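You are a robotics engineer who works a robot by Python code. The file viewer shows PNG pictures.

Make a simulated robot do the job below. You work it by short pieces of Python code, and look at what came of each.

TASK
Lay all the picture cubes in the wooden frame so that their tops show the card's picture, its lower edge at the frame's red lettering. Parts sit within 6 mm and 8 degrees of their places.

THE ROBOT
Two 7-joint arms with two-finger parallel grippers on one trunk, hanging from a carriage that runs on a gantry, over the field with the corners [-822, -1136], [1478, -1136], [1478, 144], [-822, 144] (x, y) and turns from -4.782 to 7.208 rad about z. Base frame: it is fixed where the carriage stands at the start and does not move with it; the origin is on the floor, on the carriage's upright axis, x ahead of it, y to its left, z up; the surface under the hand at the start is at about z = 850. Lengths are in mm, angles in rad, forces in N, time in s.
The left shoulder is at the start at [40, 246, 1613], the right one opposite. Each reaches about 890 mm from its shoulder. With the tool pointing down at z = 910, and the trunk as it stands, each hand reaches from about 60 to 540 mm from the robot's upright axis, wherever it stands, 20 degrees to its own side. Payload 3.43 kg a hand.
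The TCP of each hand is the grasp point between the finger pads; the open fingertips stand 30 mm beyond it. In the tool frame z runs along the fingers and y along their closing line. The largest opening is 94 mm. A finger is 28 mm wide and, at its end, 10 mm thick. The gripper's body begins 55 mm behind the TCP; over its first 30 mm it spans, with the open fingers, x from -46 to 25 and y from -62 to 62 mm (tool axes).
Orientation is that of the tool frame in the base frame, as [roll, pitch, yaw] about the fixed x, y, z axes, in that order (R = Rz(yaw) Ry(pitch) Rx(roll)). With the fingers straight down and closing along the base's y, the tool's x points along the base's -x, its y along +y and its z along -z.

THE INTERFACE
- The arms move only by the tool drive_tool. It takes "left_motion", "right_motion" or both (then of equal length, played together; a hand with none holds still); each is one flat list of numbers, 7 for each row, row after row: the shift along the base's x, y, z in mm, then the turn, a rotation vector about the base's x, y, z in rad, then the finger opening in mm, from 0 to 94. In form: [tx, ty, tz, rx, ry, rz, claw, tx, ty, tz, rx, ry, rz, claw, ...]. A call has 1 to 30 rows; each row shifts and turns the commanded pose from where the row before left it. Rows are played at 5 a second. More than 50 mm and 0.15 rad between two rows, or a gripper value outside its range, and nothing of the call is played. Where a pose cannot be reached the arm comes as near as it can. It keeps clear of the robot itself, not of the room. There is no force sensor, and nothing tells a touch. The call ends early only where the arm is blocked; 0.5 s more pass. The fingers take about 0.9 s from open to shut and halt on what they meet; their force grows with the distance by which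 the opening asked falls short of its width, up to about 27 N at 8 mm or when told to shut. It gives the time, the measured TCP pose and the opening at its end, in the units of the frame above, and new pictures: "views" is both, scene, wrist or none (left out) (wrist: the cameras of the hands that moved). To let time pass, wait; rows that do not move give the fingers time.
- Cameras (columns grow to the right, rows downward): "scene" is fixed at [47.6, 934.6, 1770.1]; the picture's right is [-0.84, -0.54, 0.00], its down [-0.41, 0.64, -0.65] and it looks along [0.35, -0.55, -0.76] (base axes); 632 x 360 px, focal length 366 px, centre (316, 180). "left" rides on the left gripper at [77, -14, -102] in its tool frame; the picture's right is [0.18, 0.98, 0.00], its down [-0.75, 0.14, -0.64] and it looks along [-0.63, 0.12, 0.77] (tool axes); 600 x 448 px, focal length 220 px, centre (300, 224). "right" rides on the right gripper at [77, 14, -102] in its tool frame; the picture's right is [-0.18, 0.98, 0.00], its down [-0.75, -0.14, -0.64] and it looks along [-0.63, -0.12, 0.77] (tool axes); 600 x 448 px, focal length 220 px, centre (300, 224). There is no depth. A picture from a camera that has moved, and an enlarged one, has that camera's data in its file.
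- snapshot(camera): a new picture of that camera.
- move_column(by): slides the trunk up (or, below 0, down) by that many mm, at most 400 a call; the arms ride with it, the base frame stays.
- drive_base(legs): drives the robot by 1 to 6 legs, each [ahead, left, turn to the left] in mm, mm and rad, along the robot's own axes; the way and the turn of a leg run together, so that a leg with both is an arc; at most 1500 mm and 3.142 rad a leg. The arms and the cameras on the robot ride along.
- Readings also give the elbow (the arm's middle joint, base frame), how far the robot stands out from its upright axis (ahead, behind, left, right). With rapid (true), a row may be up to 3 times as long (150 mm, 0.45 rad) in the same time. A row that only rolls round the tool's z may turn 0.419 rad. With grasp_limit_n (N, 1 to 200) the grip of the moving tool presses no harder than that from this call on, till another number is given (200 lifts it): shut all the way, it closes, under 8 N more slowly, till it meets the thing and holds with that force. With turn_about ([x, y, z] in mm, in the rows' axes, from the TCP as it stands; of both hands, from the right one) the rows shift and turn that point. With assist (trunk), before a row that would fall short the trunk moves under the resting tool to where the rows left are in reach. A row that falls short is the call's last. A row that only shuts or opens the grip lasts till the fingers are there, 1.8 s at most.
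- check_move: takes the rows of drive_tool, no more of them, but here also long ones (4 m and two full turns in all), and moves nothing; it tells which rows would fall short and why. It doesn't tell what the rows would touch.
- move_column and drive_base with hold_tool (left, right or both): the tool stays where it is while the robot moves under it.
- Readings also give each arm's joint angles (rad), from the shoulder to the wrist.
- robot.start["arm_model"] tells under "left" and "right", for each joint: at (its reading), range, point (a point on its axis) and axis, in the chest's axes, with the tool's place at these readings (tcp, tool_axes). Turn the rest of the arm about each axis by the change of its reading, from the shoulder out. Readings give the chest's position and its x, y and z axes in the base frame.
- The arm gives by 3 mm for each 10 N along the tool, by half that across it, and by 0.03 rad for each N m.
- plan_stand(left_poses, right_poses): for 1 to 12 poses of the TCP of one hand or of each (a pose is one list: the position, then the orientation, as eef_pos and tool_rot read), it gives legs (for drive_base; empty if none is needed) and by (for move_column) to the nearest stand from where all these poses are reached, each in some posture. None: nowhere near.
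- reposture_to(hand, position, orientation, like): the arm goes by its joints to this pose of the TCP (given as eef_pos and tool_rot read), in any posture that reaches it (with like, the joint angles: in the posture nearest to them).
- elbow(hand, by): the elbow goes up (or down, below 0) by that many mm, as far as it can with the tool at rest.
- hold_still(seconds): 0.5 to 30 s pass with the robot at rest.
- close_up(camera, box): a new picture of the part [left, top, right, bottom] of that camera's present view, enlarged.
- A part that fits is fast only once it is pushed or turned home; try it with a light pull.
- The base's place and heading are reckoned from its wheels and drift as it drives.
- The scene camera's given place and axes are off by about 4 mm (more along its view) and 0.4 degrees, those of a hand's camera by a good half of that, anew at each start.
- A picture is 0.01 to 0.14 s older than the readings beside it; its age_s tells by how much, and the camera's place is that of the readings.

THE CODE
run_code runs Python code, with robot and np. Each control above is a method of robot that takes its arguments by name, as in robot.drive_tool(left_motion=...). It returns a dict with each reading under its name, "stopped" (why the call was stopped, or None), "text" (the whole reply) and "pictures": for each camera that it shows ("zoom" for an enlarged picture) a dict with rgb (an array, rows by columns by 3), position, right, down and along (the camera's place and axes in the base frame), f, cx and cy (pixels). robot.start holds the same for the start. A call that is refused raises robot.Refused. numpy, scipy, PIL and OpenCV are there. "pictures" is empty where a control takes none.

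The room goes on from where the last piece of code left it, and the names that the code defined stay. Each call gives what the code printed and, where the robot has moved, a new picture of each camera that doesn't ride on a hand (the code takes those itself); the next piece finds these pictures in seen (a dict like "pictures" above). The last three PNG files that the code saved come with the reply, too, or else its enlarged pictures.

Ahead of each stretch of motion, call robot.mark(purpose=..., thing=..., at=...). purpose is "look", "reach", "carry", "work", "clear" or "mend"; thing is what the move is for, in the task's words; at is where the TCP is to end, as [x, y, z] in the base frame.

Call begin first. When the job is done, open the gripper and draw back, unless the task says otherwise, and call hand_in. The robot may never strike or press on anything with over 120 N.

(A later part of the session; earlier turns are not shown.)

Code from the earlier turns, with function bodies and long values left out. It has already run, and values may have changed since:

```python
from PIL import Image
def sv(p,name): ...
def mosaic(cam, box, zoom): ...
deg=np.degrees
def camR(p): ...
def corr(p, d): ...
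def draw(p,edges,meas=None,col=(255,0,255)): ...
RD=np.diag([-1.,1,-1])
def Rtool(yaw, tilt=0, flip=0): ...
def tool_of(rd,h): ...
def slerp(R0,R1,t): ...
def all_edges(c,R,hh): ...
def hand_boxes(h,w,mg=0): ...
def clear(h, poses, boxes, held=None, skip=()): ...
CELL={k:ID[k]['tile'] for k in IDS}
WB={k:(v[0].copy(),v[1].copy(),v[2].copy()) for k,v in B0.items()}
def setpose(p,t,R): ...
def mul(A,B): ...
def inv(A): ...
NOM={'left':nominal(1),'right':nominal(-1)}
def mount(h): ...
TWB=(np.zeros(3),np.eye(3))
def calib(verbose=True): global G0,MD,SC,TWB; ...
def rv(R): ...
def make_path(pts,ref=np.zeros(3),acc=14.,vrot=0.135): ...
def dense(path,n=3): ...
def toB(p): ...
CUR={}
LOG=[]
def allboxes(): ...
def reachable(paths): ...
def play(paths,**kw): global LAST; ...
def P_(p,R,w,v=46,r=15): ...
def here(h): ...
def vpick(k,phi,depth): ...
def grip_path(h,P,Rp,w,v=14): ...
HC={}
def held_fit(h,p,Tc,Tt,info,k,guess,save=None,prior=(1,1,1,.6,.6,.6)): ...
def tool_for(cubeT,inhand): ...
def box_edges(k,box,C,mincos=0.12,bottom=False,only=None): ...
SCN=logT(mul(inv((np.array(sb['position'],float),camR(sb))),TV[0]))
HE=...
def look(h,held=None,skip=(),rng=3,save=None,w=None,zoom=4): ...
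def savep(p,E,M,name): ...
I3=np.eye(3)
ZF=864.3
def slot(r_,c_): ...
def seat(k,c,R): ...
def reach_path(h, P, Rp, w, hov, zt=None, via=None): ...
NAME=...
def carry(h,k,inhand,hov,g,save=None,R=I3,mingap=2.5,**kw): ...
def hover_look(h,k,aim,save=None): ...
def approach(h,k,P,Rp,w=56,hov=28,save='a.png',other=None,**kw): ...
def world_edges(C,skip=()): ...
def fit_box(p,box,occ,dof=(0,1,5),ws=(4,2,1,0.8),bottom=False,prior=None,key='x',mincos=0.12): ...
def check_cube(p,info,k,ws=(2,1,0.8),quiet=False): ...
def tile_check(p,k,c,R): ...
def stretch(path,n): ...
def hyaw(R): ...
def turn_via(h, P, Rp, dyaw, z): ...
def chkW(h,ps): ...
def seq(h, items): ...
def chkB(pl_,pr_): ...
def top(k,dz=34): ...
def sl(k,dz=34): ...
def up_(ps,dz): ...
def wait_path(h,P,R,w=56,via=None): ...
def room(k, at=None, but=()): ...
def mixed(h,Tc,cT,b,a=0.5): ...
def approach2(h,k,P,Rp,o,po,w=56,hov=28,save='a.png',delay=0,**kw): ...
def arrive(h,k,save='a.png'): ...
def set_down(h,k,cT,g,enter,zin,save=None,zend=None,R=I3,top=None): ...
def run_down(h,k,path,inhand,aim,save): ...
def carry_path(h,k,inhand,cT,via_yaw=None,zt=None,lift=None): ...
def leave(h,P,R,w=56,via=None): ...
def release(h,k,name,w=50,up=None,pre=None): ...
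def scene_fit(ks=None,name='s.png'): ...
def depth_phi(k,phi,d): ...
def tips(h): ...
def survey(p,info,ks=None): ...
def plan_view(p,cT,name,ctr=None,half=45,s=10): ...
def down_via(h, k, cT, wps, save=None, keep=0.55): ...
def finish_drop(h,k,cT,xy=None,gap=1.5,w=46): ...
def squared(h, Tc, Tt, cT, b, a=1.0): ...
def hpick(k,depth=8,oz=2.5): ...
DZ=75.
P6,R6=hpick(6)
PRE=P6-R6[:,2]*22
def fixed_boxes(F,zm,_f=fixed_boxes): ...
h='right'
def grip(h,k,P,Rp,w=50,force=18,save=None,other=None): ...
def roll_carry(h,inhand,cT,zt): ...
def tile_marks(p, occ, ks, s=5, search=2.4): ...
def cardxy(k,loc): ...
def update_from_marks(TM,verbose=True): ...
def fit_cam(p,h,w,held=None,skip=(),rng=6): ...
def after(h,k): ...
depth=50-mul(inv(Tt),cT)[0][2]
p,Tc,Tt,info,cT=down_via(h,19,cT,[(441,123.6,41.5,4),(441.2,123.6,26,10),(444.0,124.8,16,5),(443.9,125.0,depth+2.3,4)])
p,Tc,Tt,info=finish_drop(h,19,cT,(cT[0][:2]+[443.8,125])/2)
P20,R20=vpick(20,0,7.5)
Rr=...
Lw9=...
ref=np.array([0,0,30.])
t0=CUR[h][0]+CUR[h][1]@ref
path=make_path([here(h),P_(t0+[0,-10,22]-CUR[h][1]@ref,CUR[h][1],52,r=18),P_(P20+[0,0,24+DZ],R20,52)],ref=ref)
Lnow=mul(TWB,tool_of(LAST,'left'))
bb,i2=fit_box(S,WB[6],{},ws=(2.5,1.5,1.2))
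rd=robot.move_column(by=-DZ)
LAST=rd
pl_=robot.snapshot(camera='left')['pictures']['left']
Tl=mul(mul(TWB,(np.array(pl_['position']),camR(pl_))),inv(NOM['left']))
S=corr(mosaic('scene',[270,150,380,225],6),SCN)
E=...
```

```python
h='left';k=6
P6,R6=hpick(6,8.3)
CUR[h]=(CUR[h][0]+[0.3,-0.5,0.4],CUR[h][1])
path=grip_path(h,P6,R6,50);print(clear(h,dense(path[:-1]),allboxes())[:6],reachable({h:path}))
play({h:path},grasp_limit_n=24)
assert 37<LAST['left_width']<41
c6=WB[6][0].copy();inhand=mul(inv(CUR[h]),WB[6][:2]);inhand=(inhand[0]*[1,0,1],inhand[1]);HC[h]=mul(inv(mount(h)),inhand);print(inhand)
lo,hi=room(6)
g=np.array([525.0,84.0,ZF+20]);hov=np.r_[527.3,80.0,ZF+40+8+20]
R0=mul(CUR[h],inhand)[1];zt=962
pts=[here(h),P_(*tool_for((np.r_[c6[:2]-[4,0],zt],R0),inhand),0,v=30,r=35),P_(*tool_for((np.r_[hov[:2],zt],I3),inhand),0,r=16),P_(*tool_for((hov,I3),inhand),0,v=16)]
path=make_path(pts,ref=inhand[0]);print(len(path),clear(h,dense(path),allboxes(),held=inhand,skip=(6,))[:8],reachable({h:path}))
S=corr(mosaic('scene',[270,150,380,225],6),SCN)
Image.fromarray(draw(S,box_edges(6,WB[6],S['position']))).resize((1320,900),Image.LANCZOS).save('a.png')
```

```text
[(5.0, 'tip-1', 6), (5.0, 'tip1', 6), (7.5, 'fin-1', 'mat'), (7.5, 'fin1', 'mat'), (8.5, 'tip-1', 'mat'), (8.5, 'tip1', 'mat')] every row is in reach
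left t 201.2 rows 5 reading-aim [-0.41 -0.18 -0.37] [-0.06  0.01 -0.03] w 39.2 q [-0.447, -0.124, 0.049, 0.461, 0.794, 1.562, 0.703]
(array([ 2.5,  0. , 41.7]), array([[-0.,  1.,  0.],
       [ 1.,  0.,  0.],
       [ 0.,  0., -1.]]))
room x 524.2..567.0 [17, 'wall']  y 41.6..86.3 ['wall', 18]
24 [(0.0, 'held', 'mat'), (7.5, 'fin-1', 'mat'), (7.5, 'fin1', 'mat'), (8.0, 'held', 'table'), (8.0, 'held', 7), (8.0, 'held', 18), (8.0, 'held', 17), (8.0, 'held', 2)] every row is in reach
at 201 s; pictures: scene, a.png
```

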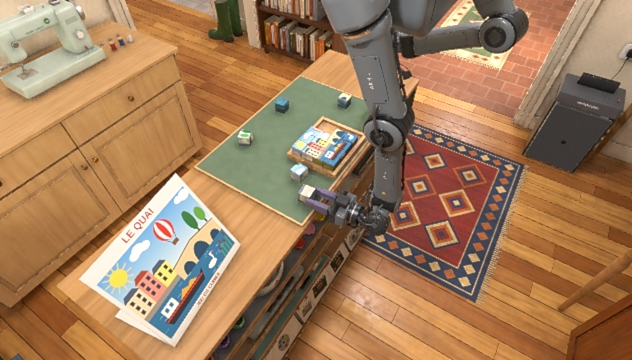

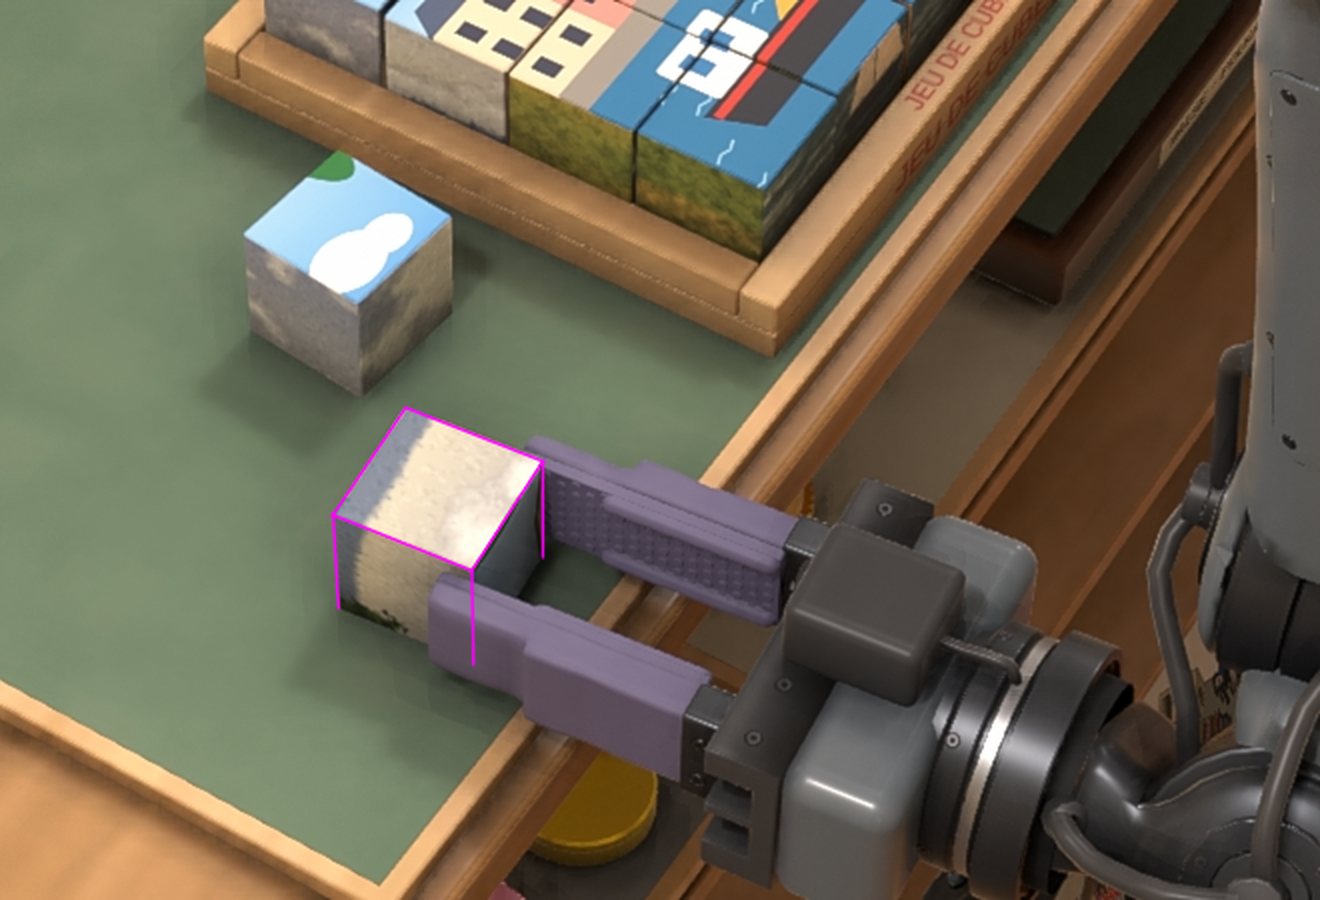

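```python
robot.mark(purpose='carry',thing='picture cube (%s)'%NAME[6],at=toB(tool_for((g,I3),inhand)[0]))
play({h:path});del WB[6]
p,Tc,Tt,info,cT,b=hover_look(h,6,hov,'a.png')
tile_check(p,6,*b)
cT=squared(h,Tc,Tt,cT,b,1.0);depth=50-mul(inv(Tt),cT)[0][2]
```

```text
left t 206.3 rows 23 reading-aim [-0.76  0.33 -0.91] [ 0.15 -0.45 -0.08] w 38.8 q [-0.065, 0.169, -1.196, 1.745, 0.777, -1.564, -1.143]
look: seen-aim [-0.19  0.89 -0.32] [ 0.14 -0.28  0.03] seen-reading [-0.62 -0.11  0.79] n 44 med 0.10 {'marks': 22}
held: moved [ 0.12 -0.64 -0.58] [-0.61 -0.47 -0.26] n 6 med 0.05 in tool [ 1.85  0.12 42.28]
cube - aim [ 0.01  0.99 -0.31] [ 0.14 -0.28  0.03] | refit [ 0.13  0.35 -0.9 ] [-0.47 -0.75 -0.23]
tile match by quarter turns [0.78, 0.03, -0.1, 0.02]
held [527.43  80.35 931.4 ] [ 0.14 -0.28  0.03] depth 7.7
at 206 s; pictures: scene, a.png
```

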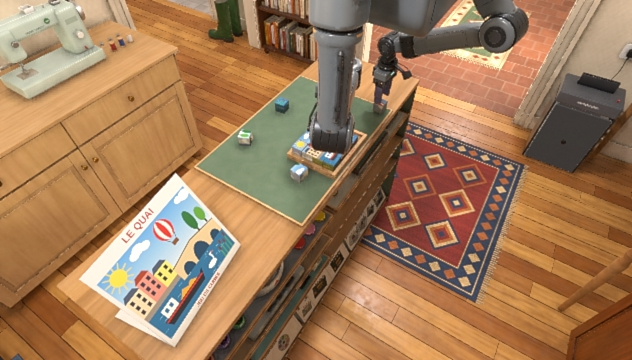

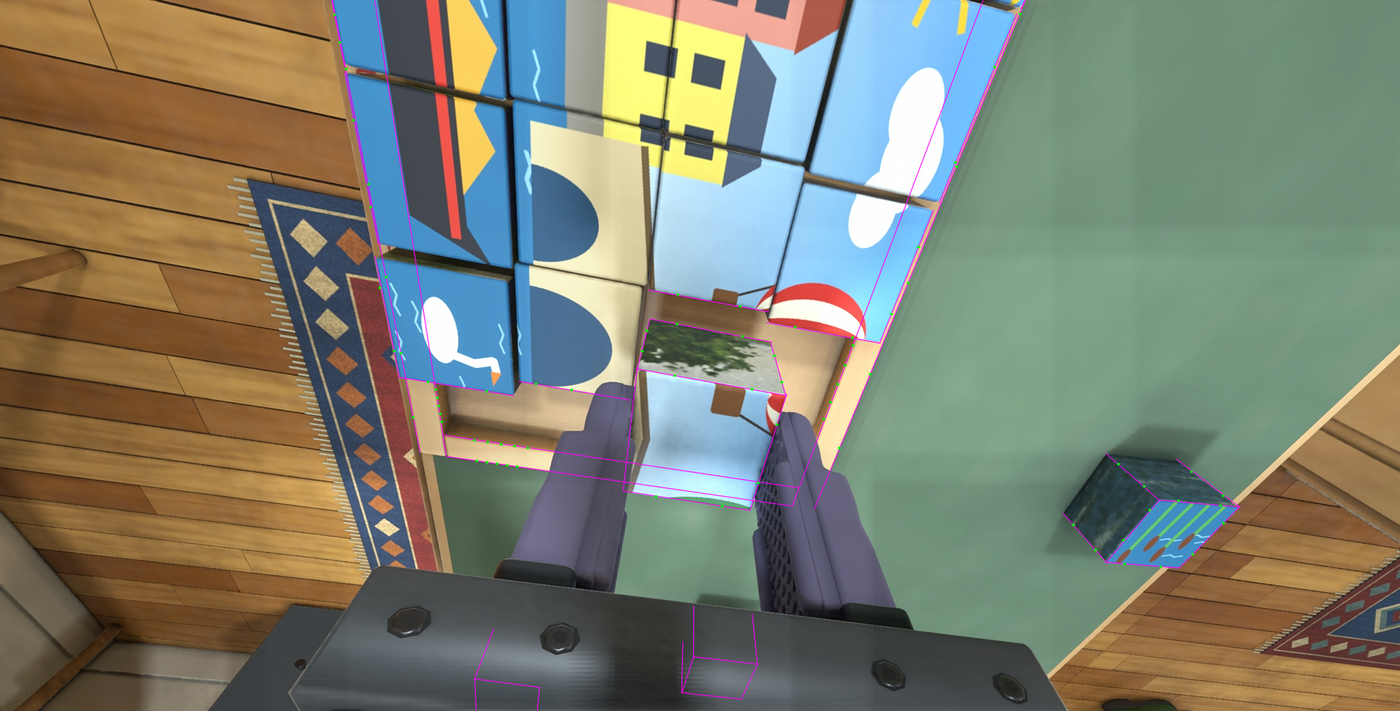

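```python
p,Tc,Tt,info,cT=down_via(h,6,cT,[(527.2,80.5,41.5,5),(527.0,80.5,26,11),(524.6,81.3,18,6),(524.6,85.0,depth+2.3,4)])
print('tips',tips(h))
assert np.abs(cT[0][:2]-[524.6,85]).max()<1.7 and tips(h)<4.5
p,Tc,Tt,info=finish_drop(h,6,cT,(cT[0][:2]+[524.7,85])/2)
plan_view(p,None,'b.png',ctr=np.array([505,100]),half=95,s=4)
for a,bq in((-66,90),(-156,0),(-246,-90)):
    P,Rp=vpick(9,bq,7.5);pl=reach_path('left',P,Rp,54,22,zt=ZF+40+20,via=turn_via('left',P,Rp,a+90,ZF+40+24))
    print(a,len(pl),clear('left',dense(pl),allboxes())[:2],reachable({'left':pl}))
```

```text
down 9 [(0.4, 'held', 17), (1.2, 'held', 18), (1.3, 'held', 2), (2.1, 'held', 7), (9.2, 'tip-1', 18), (9.3, 'tip1', 18), (9.8, 'tip-1', 17), (9.9, 'held', 'floor')] every row is in reach
left t 208.3 rows 8 reading-aim [-1.02 -0.03 -0.61] [ 0.   -0.18 -0.12] w 38.8 q [-0.159, 0.122, -1.079, 1.648, 0.705, -1.431, -1.187]
look: seen-aim [-0.99  0.07  0.17] [-0.05 -0.1  -0.  ] seen-reading [ 0.3   1.29 -1.97] n 42 med 0.08 {'19': 0.33, 'marks': 23}
cube - aim [-0.92  0.04  0.17] [ 0.09 -0.38  0.03]
tips 2.2827071428959016
release [(1.4, 'tip-1', 17), (2.8, 'tip1', 6), (3.2, 'tip-1', 6)]
left t 210.0 rows 5 reading-aim [ 0.55 -1.88  0.17] [ 0.05 -0.08 -0.23] w 46.0 q [-0.14, 0.136, -1.105, 1.677, 0.719, -1.464, -1.176]
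look: seen-aim [ 0.66 -0.31  0.03] [-0.01  0.04 -0.04] seen-reading [ 0.1  -0.57  0.03] n 42 med 0.06 {'19': 0.36, 'marks': 22}
cube 6 shift [ 0.99 -0.23] yaw 0.05 n 2 of 2 med 0.01 sd [0.09 0.1  0.32]
  6 (1, 3) [525.19  84.79] yaw 0.08 shift [ 0.99 -0.23] off grid [-0.06  1.56] marks 1
-66 12 [(11.8, 'tip-1', 17), (11.9, 'tip-1', 6)] every row is in reach
-156 15 [(11.8, 'tip-1', 17), (11.9, 'tip-1', 6)] every row is in reach
-246 27 [(11.8, 'tip-1', 17), (11.9, 'tip-1', 6)] every row is in reach
at 210 s; pictures: scene, b.png
```

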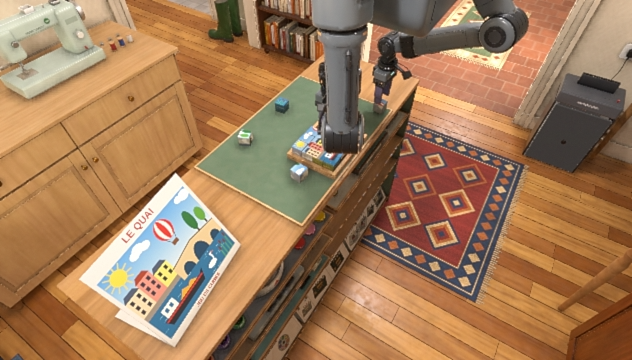

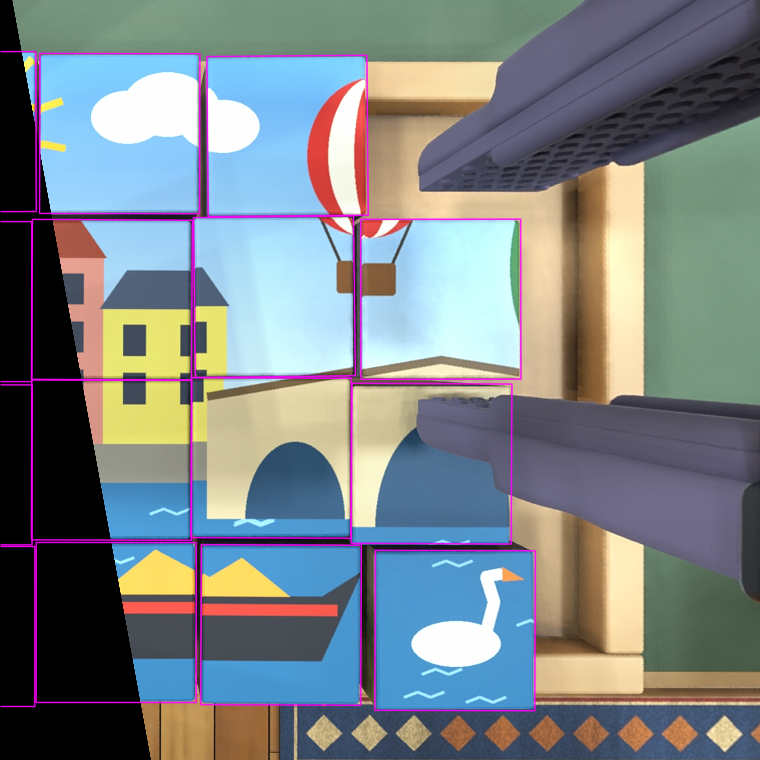

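```python
L3=seq('left',[(top(9,70),-66),(top(9,42),-66),(top(9,110),-66),(sl(9,100),90),(sl(9,50),90),(sl(9,70),90),(top(3,80),84),(top(3,42),84),(top(3,110),84),(sl(3,100),-90),(sl(3,50),-90)])
txt=chkB(L3,[(np.array([480,-190,990.]),RD)]);print(txt)
P,Rp=vpick(9,90,7.5);po=reach_path('left',P,Rp,54,24,zt=ZF+40+20)
h='right';arrive(h,20)
P,Rp=vpick(20,0,7.5)
robot.mark(purpose='reach',thing='picture cube (balloon)',at=toB(P))
inhand=grip(h,20,P,Rp,w=48,force=18,other=('left',po))
lo,hi=room(20)
g=np.array([566.0,hi[1],ZF+20]);hov=np.r_[569.0,hi[1]-3.2,ZF+40+6+20]
p,Tc,Tt,info,cT,b=carry(h,20,inhand,hov,g,save='b.png')
tile_check(p,20,*b)
cT=squared(h,Tc,Tt,cT,b,0.7);depth=50-mul(inv(Tt),cT)[0][2]
```

```text
every row is in reach
look: seen-aim [-0.33  0.43 -0.39] [ 0.24  0.14 -0.04] seen-reading [-0.78 -0.5  -0.02] n 12 med 0.16 {'marks': 0}
cube 20 shift [ 0.14 -0.19] yaw -0.85 n 6 of 6 med 0.05 sd [0.1  0.07 0.29]
grip [(4.0, 'tip-1', 20), (4.0, 'tip1', 20), (18.5, 'fin-1', 20), (18.5, 'fin1', 20)]
other [(11.8, 'tip-1', 17), (11.9, 'tip-1', 6), (12.2, 'tip1', 2)]
right t 213.3 rows 12 reading-aim [ 0.91 -0.48 -0.62] [-0.13 -0.18 -0.03] w 39.1 q [-0.836, -0.108, 0.12, 1.983, -0.038, -1.138, -0.044]
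left t 213.3 rows 12 reading-aim [ 0.85  0.16 -0.61] [ 0.2   0.18 -0.09] w 53.7 q [0.091, -0.086, -0.251, 1.353, 0.531, -1.45, -1.422]
look: seen-aim [-0.52 -1.05  0.89] [-0.07 -0.12 -0.2 ] seen-reading [-0.11  0.26  0.42] n 4 med 0.04 {'marks': 0}
gripped: cube moved [-0.41 -1.03] -0.29 n 5 med 0.04 in tool [-0.02  0.08 43.39] width 39.1
room x 565.2..567.0 [6, 'wall']  y 41.6..82.9 ['wall', 2]
carry 14 [(6.0, 'held', 2), (6.0, 'held', 6), (6.9, 'held', 18)] every row is in reach
right t 216.4 rows 13 reading-aim [ 0.65  0.59 -2.89] [-0.12  0.1   0.02] w 39.1 q [-0.15, 0.188, -0.899, 1.796, 0.312, -1.557, 0.595]
look: seen-aim [ 0.81  0.74 -2.01] [-0.06  0.08 -0.06] seen-reading [ 0.09 -1.09  0.69] n 43 med 0.09 {'17': 0.32, 'marks': 24}
held: moved [-0.26  0.    0.21] [ 0.57 -0.31  0.2 ] n 7 med 0.06 in tool [ 0.24  0.08 43.18]
cube - aim [ 0.75  0.69 -2.01] [-0.06  0.08 -0.06] | refit [ 0.49  0.69 -1.81] [ 0.51 -0.23  0.14]
tile match by quarter turns [0.71, -0.14, -0.18, -0.15]
held [569.57  80.44 928.43] [-0.12  0.08  0.04] depth 6.8
at 216 s; pictures: scene, a.png, b.png
```

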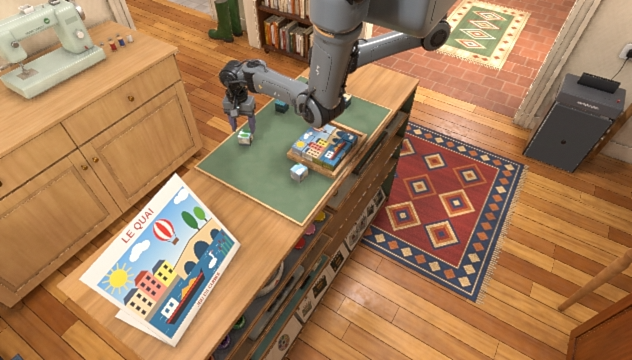

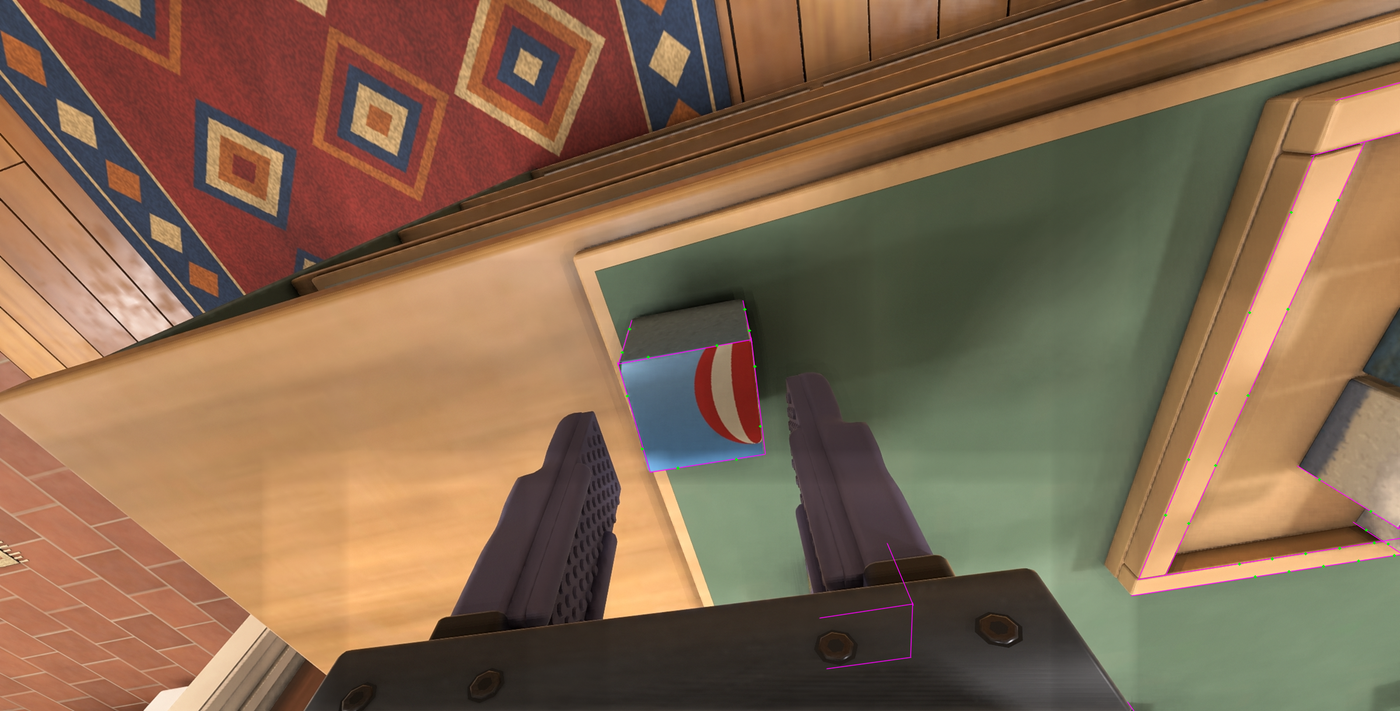

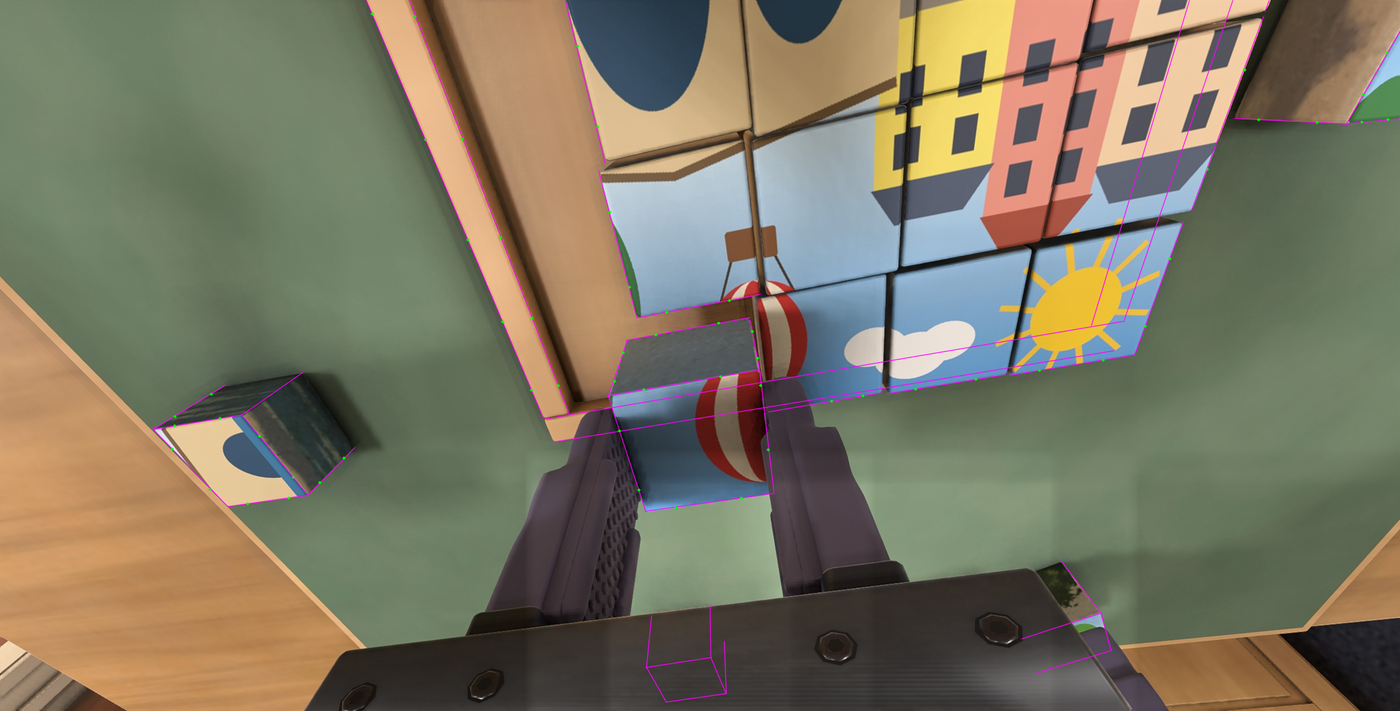

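```python
import inspect
print(h, depth, cT, Tt[0], Tc[0])
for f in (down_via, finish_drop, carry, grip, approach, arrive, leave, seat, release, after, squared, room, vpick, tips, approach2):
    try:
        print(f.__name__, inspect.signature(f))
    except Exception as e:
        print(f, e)
plan_view(p,cT,'b.png',ctr=(560,90),half=70,s=6)
```

```text
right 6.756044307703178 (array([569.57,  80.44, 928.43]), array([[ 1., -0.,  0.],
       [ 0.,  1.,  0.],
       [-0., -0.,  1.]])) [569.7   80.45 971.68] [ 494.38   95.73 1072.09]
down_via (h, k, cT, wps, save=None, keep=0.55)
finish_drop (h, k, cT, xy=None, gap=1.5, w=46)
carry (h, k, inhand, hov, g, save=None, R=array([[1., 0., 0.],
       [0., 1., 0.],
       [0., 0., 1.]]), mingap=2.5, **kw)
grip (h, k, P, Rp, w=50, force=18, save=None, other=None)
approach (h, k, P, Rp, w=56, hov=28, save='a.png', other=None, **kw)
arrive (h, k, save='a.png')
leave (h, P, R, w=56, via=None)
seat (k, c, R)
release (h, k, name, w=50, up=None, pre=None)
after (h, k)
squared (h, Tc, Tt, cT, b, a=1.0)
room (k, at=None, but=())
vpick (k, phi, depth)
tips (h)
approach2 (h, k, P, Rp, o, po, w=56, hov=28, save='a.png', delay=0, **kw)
at 216 s; pictures: b.png
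```

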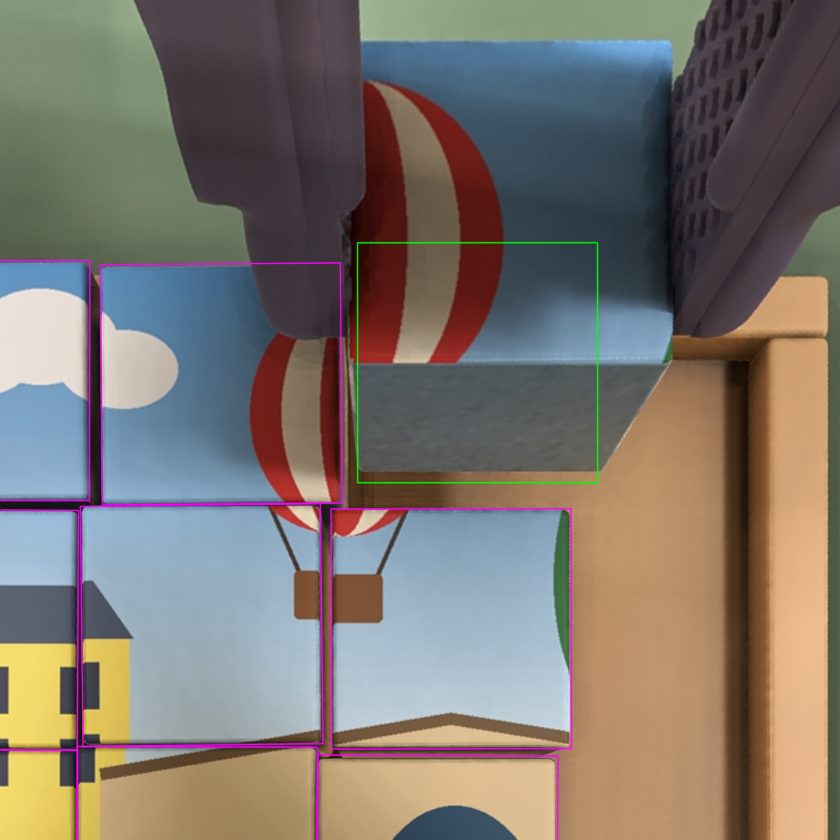

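```python
p,Tc,Tt,info,cT=down_via(h,20,cT,[(569,79.8,41.5,5),(568.7,80,26,11),(565.4,83.3,16,5),(565.5,83.5,depth+2.3,4)])
print(cT[0], tips(h))
plan_view(p,cT,'b.png',ctr=(560,90),half=70,s=6)
```

```text
down 9 [(-0.6, 'held', 2), (0.2, 'held', 6), (1.5, 'held', 'fF'), (3.1, 'held', 18), (6.9, 'tip-1', 6), (6.9, 'tip1', 6), (9.0, 'held', 'floor'), (9.1, 'tip1', 2)] every row is in reach
right t 218.2 rows 8 reading-aim [-0.48 -0.63  1.1 ] [-0.05  0.02  0.07] w 39.1 q [-0.168, 0.157, -0.878, 1.688, 0.3, -1.459, 0.583]
look: seen-aim [-0.57 -0.69  0.22] [-0.05 -0.02 -0.02] seen-reading [ 0.3  -0.49 -0.25] n 37 med 0.08 {'marks': 21}
cube - aim [-0.55 -0.72  0.22] [-0.17  0.06  0.02]
[564.95  82.78 893.58] 2.43291952398954
at 218 s; pictures: scene, b.png
```

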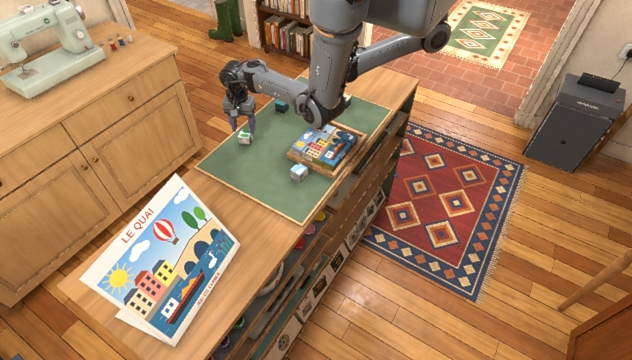

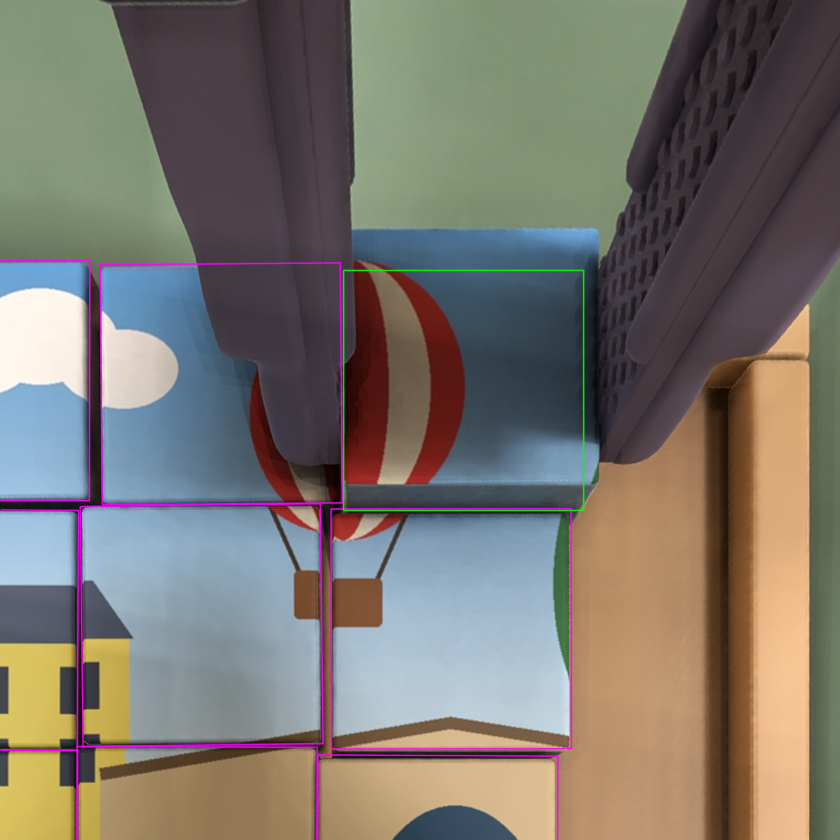

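```python
r=finish_drop(h,20,cT,(565.2,82.9))
p=robot.snapshot(camera='right')['pictures']['right']
print({k:np.round(WB[k][0],1) for k in (20,2,6,18,17,16,19)})
print(type(r))
```

```text
release [(1.5, 'tip1', 2), (3.0, 'tip1', 20), (3.1, 'tip-1', 20)]
right t 220.3 rows 5 reading-aim [ 1.14 -1.36  2.49] [-0.    0.04  0.09] w 46.3 q [-0.162, 0.166, -0.888, 1.719, 0.307, -1.487, 0.588]
look: seen-aim [0.58 0.41 0.69] [ 0.02 -0.02  0.01] seen-reading [-0.36 -0.15  0.92] n 38 med 0.08 {'17': 0.3, 'marks': 22}
  20 (0, 3) [565.13  82.65] yaw -0.06 shift [-0.07 -0.25] off grid [-1.22 -0.57] marks 2
{20: array([565.1,  82.7, 884.3]), 2: array([566. , 123.1, 884.3]), 6: array([525.2,  84.8, 884.3]), 18: array([525.9, 126.4, 884.3]), 17: array([483.7,  87.2, 884.3]), 16: array([442.3,  81.2, 884.3]), 19: array([443.7, 124.7, 884.3])}
<class 'tuple'>
at 220 s; pictures: scene, 1759_zoom.png, 1760_zoom.png, 1761_zoom.png
```

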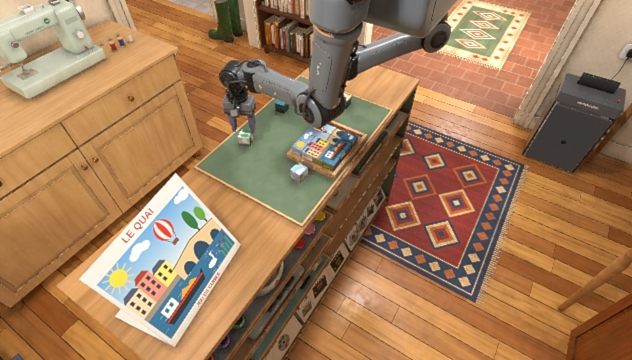

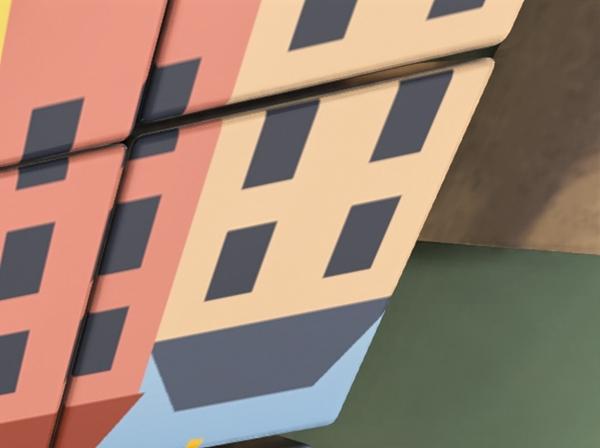

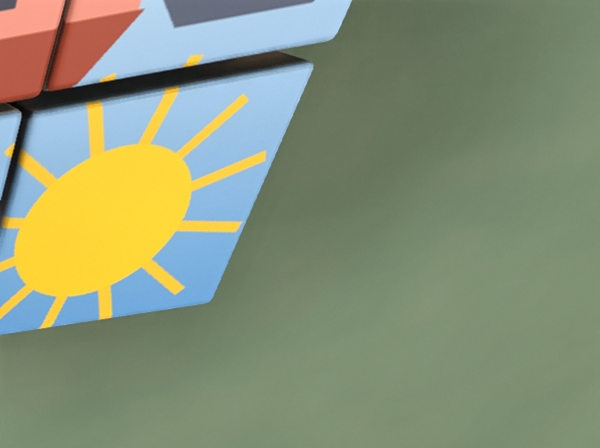

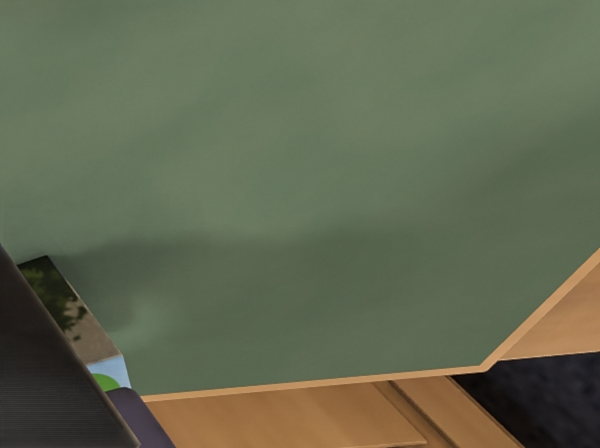

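```python
h='right';k=12
P,Rp=vpick(k,90,17)
print(P, np.round(Rp,2), NAME[k], CELL[k])
approach(h,k,P,Rp,w=54,hov=22,zt=ZF+40+20)
```

```text
[764.15  37.31 907.4 ] [[-1.   -0.08  0.  ]
 [-0.08  1.    0.  ]
 [ 0.    0.   -1.  ]] reeds (3, 4)
reach 10 [(7.0, 'tip-1', 12), (7.0, 'tip1', 12), (12.6, 'tip1', 2), (12.6, 'tip1', 6), (12.6, 'tip1', 20)] every row is in reach
right t 222.5 rows 9 reading-aim [-0.62 -0.36  0.08] [ 0.18 -0.06 -0.12] w 54.1 q [0.15, -0.086, -0.422, 1.243, 0.08, -1.414, 0.272]
look: seen-aim [-1.63 -0.19  0.31] [ 0.24  0.04 -0.22] seen-reading [-0.53 -0.41  1.33] n 9 med 0.09 {'marks': 0}
cube 12 shift [ 0.08 -0.04] yaw -0.28 n 6 of 6 med 0.04 sd [0.12 0.07 0.28]
at 223 s; pictures: scene, a.png
```

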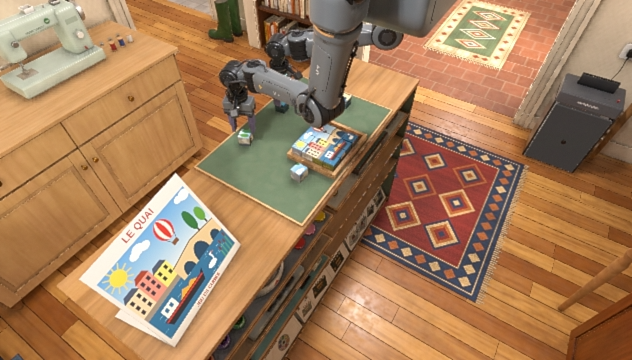

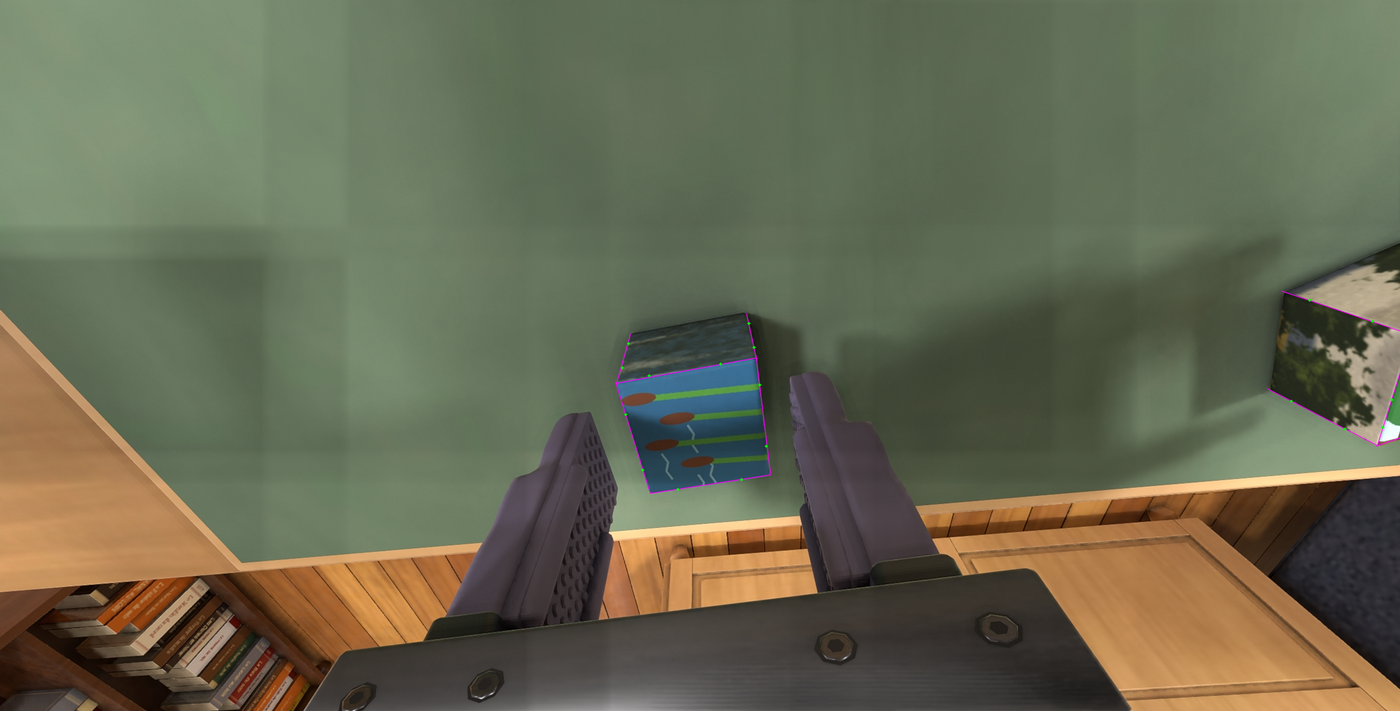

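```python
print(hov, g, room(12), slot(3,4))
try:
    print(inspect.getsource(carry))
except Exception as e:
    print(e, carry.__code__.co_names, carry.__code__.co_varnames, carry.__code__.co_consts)
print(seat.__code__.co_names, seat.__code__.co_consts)
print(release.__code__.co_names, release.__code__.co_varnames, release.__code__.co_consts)
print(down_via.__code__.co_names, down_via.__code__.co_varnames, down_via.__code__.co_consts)
```

```text
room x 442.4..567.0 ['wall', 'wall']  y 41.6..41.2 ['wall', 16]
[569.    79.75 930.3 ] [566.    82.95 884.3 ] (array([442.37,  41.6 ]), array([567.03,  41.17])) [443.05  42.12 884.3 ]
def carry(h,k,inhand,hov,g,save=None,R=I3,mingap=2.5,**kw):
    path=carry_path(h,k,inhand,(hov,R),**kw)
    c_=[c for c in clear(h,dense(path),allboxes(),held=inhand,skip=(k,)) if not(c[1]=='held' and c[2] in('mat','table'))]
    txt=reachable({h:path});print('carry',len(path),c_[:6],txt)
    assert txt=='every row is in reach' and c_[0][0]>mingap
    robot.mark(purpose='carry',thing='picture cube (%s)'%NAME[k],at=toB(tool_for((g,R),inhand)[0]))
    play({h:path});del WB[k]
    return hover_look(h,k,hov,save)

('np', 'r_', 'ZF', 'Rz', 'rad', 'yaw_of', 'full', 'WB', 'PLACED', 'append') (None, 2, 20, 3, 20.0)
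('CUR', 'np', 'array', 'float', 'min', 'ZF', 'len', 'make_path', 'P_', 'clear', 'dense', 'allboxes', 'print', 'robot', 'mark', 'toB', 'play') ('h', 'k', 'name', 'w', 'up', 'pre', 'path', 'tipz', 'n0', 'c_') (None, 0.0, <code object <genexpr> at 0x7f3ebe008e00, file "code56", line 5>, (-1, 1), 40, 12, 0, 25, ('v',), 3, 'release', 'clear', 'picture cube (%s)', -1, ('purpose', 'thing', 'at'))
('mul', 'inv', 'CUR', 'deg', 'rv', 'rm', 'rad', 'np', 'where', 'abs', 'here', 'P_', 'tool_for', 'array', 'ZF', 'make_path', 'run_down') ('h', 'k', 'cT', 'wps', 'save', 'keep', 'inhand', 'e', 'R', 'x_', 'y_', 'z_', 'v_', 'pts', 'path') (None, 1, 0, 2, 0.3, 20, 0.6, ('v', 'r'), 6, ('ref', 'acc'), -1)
at 223 s; pictures: none, as the robot has not moved
```

```python
P,Rp=vpick(k,90,17)
inhand=grip(h,k,P,Rp,w=48,force=18)
hov=np.array([444.6,38.2,ZF+40+6+20]); g=np.array([443.5,43.0,ZF+20])
p,Tc,Tt,info,cT,b=carry(h,k,inhand,hov,g,save='a.png')
tile_check(p,k,*b)
cT=squared(h,Tc,Tt,cT,b,0.7)
depth=50-mul(inv(Tt),cT)[0][2]
print(cT, depth)
plan_view(p,cT,'b.png',ctr=(455,60),half=70,s=6)
```

```text
grip [(4.0, 'tip-1', 12), (4.0, 'tip1', 12), (9.0, 'fin-1', 12), (9.0, 'fin1', 12), (23.0, 'tip-1', 'mat'), (23.0, 'tip1', 'mat')]
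right t 224.7 rows 5 reading-aim [ 0.71 -0.23 -1.31] [-0.39 -0.16  0.56] w 39.0 q [0.176, -0.096, -0.428, 1.143, 0.08, -1.342, 0.274]
look: seen-aim [ 0.58  0.71 -0.23] [-0.33 -0.12  0.58] seen-reading [0.1  0.51 0.01] n 2 med 0.02 {'marks': 0}
gripped: cube moved [0.85 0.66] 0.96 n 6 med 0.03 in tool [-0.21  0.12 32.77] width 39.0
carry 19 [(6.0, 'held', 16), (9.2, 'held', 17), (22.7, 'tip-1', 'mat'), (22.7, 'tip1', 'mat'), (28.7, 'tip1', 16), (28.8, 'tip-1', 16)] every row is in reach
right t 228.8 rows 18 reading-aim [-0.21 -1.36 -0.49] [-0.06  0.11 -0.25] w 39.0 q [-0.216, 0.504, -1.044, 1.99, -0.367, -1.438, -0.086]
look: seen-aim [ 2.99  0.7  -1.56] [-0.1   0.31 -0.32] seen-reading [ 3.55 -0.23 -0.61] n 11 med 0.09 {'marks': 1}
held: moved [-0.13 -0.25  0.6 ] [ 0.48 -0.13 -0.22] n 6 med 0.04 in tool [ 0.05  0.25 32.17]
cube - aim [ 2.81  0.64 -1.56] [-0.1   0.31 -0.32] | refit [ 2.68  0.39 -0.96] [ 0.39  0.18 -0.54]
tile match by quarter turns [0.33, 0.08, -0.17, -0.07]
held [447.32  38.67 929.16] [-0.1  -0.03 -0.69] depth 17.7
(array([447.32,  38.67, 929.16]), array([[ 1.  ,  0.01, -0.  ],
       [-0.01,  1.  ,  0.  ],
       [ 0.  , -0.  ,  1.  ]])) 17.65104711184165
at 229 s; pictures: scene, a.png, b.png
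```

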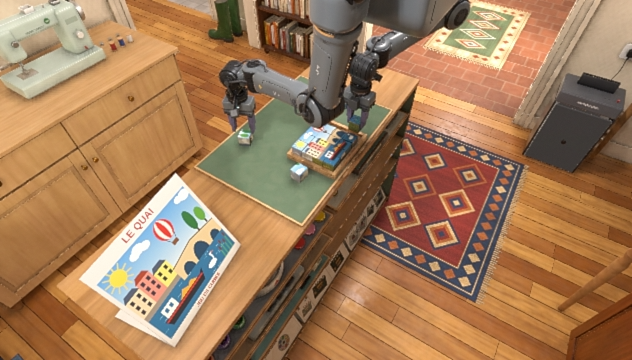

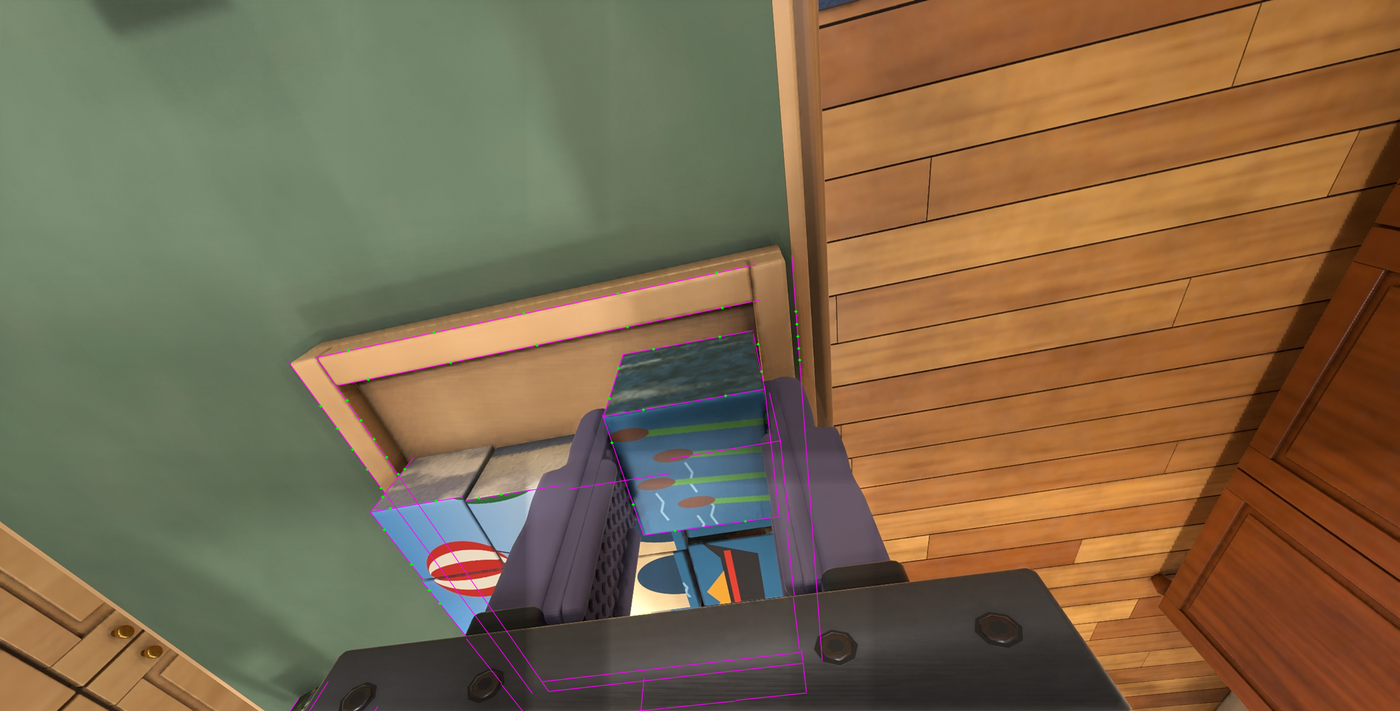

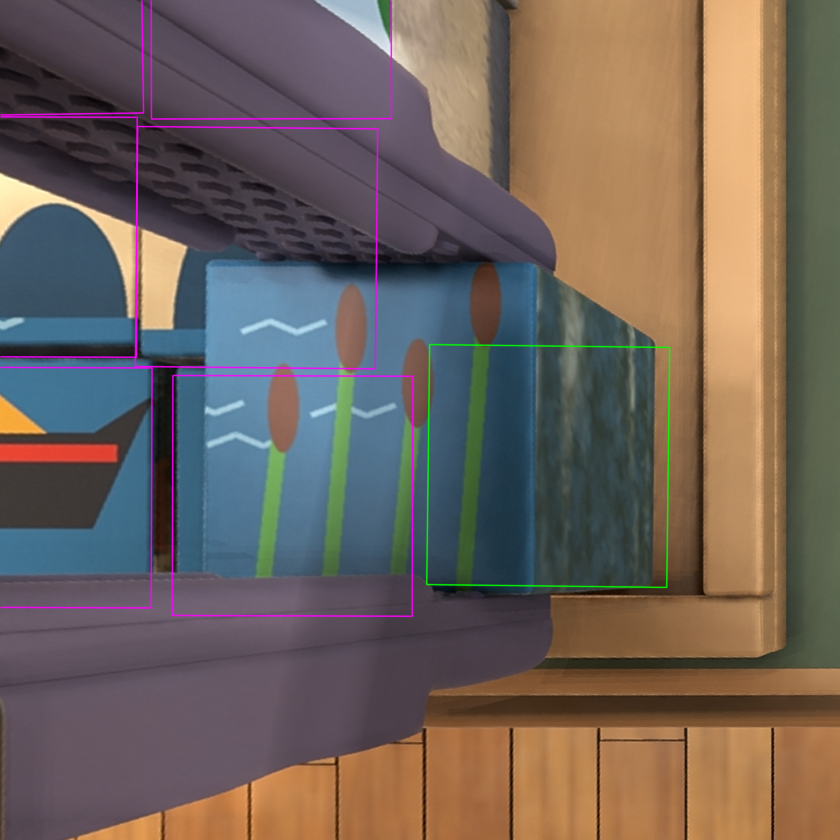

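```python
pp=mosaic(h,[100,60,420,300],6)
pp=setpose(pp,*Tc)
savep(pp,info['E'],[], 'a.png')
```

```text
at 229 s; pictures: a.png
```

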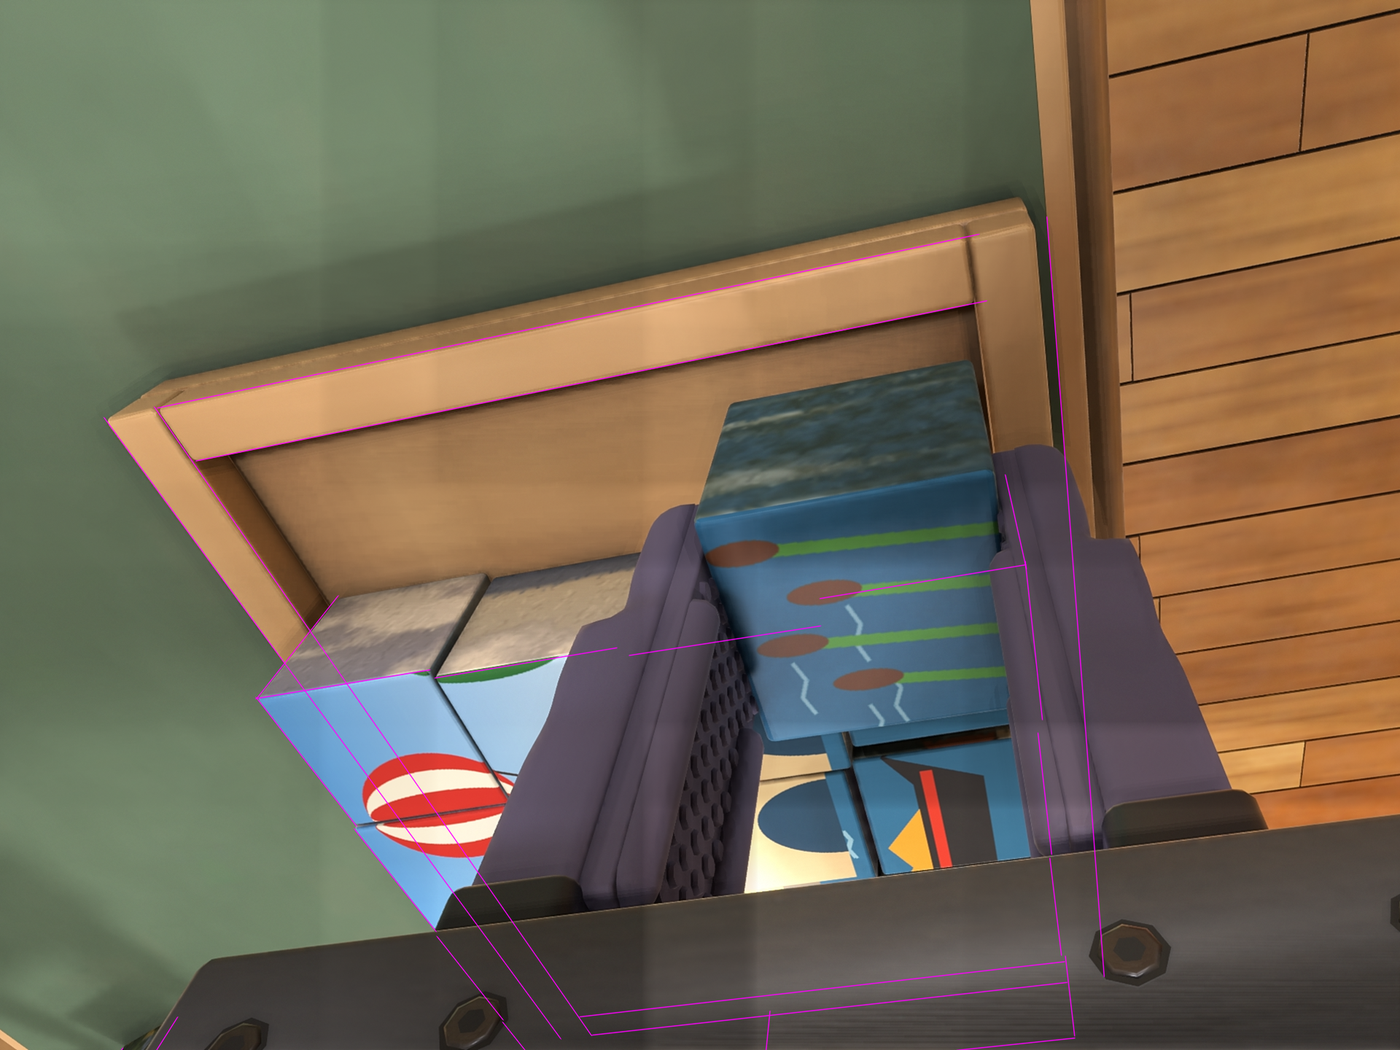

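```python
HE.pop(); LOG.pop()
p,Tc,Tt,info=look(h,held=HC[h],rng=0)
cT=mul(Tc,HC[h]);b,i2=held_fit(h,p,Tc,Tt,info,k,cT)
CUR[h]=Tt
savep(p,info['E']+i2['E'],info['M']+i2['M'],'a.png')
cT=squared(h,Tc,Tt,cT,b,0.7)
depth=50-mul(inv(Tt),cT)[0][2]
print(info['sd'])
plan_view(p,cT,'b.png',ctr=(490,70),half=100,s=5)
```

```text
look: seen-aim [-2.24 -0.36  1.57] [-0.09 -0.18 -0.24] seen-reading [ 1.31 -0.58  0.96] n 11 med 0.05 {'fF': 0.36, 'marks': 1}
held: moved [-0.01 -0.09  0.22] [ 0.49 -0.07  0.01] n 6 med 0.04 in tool [ 0.06  0.22 32.13]
held [445.17  38.19 930.88] [-0.19 -0.21 -0.93] depth 17.8
[0.73 0.56 0.37 0.13 0.18 0.08]
at 229 s; pictures: a.png, b.png
```

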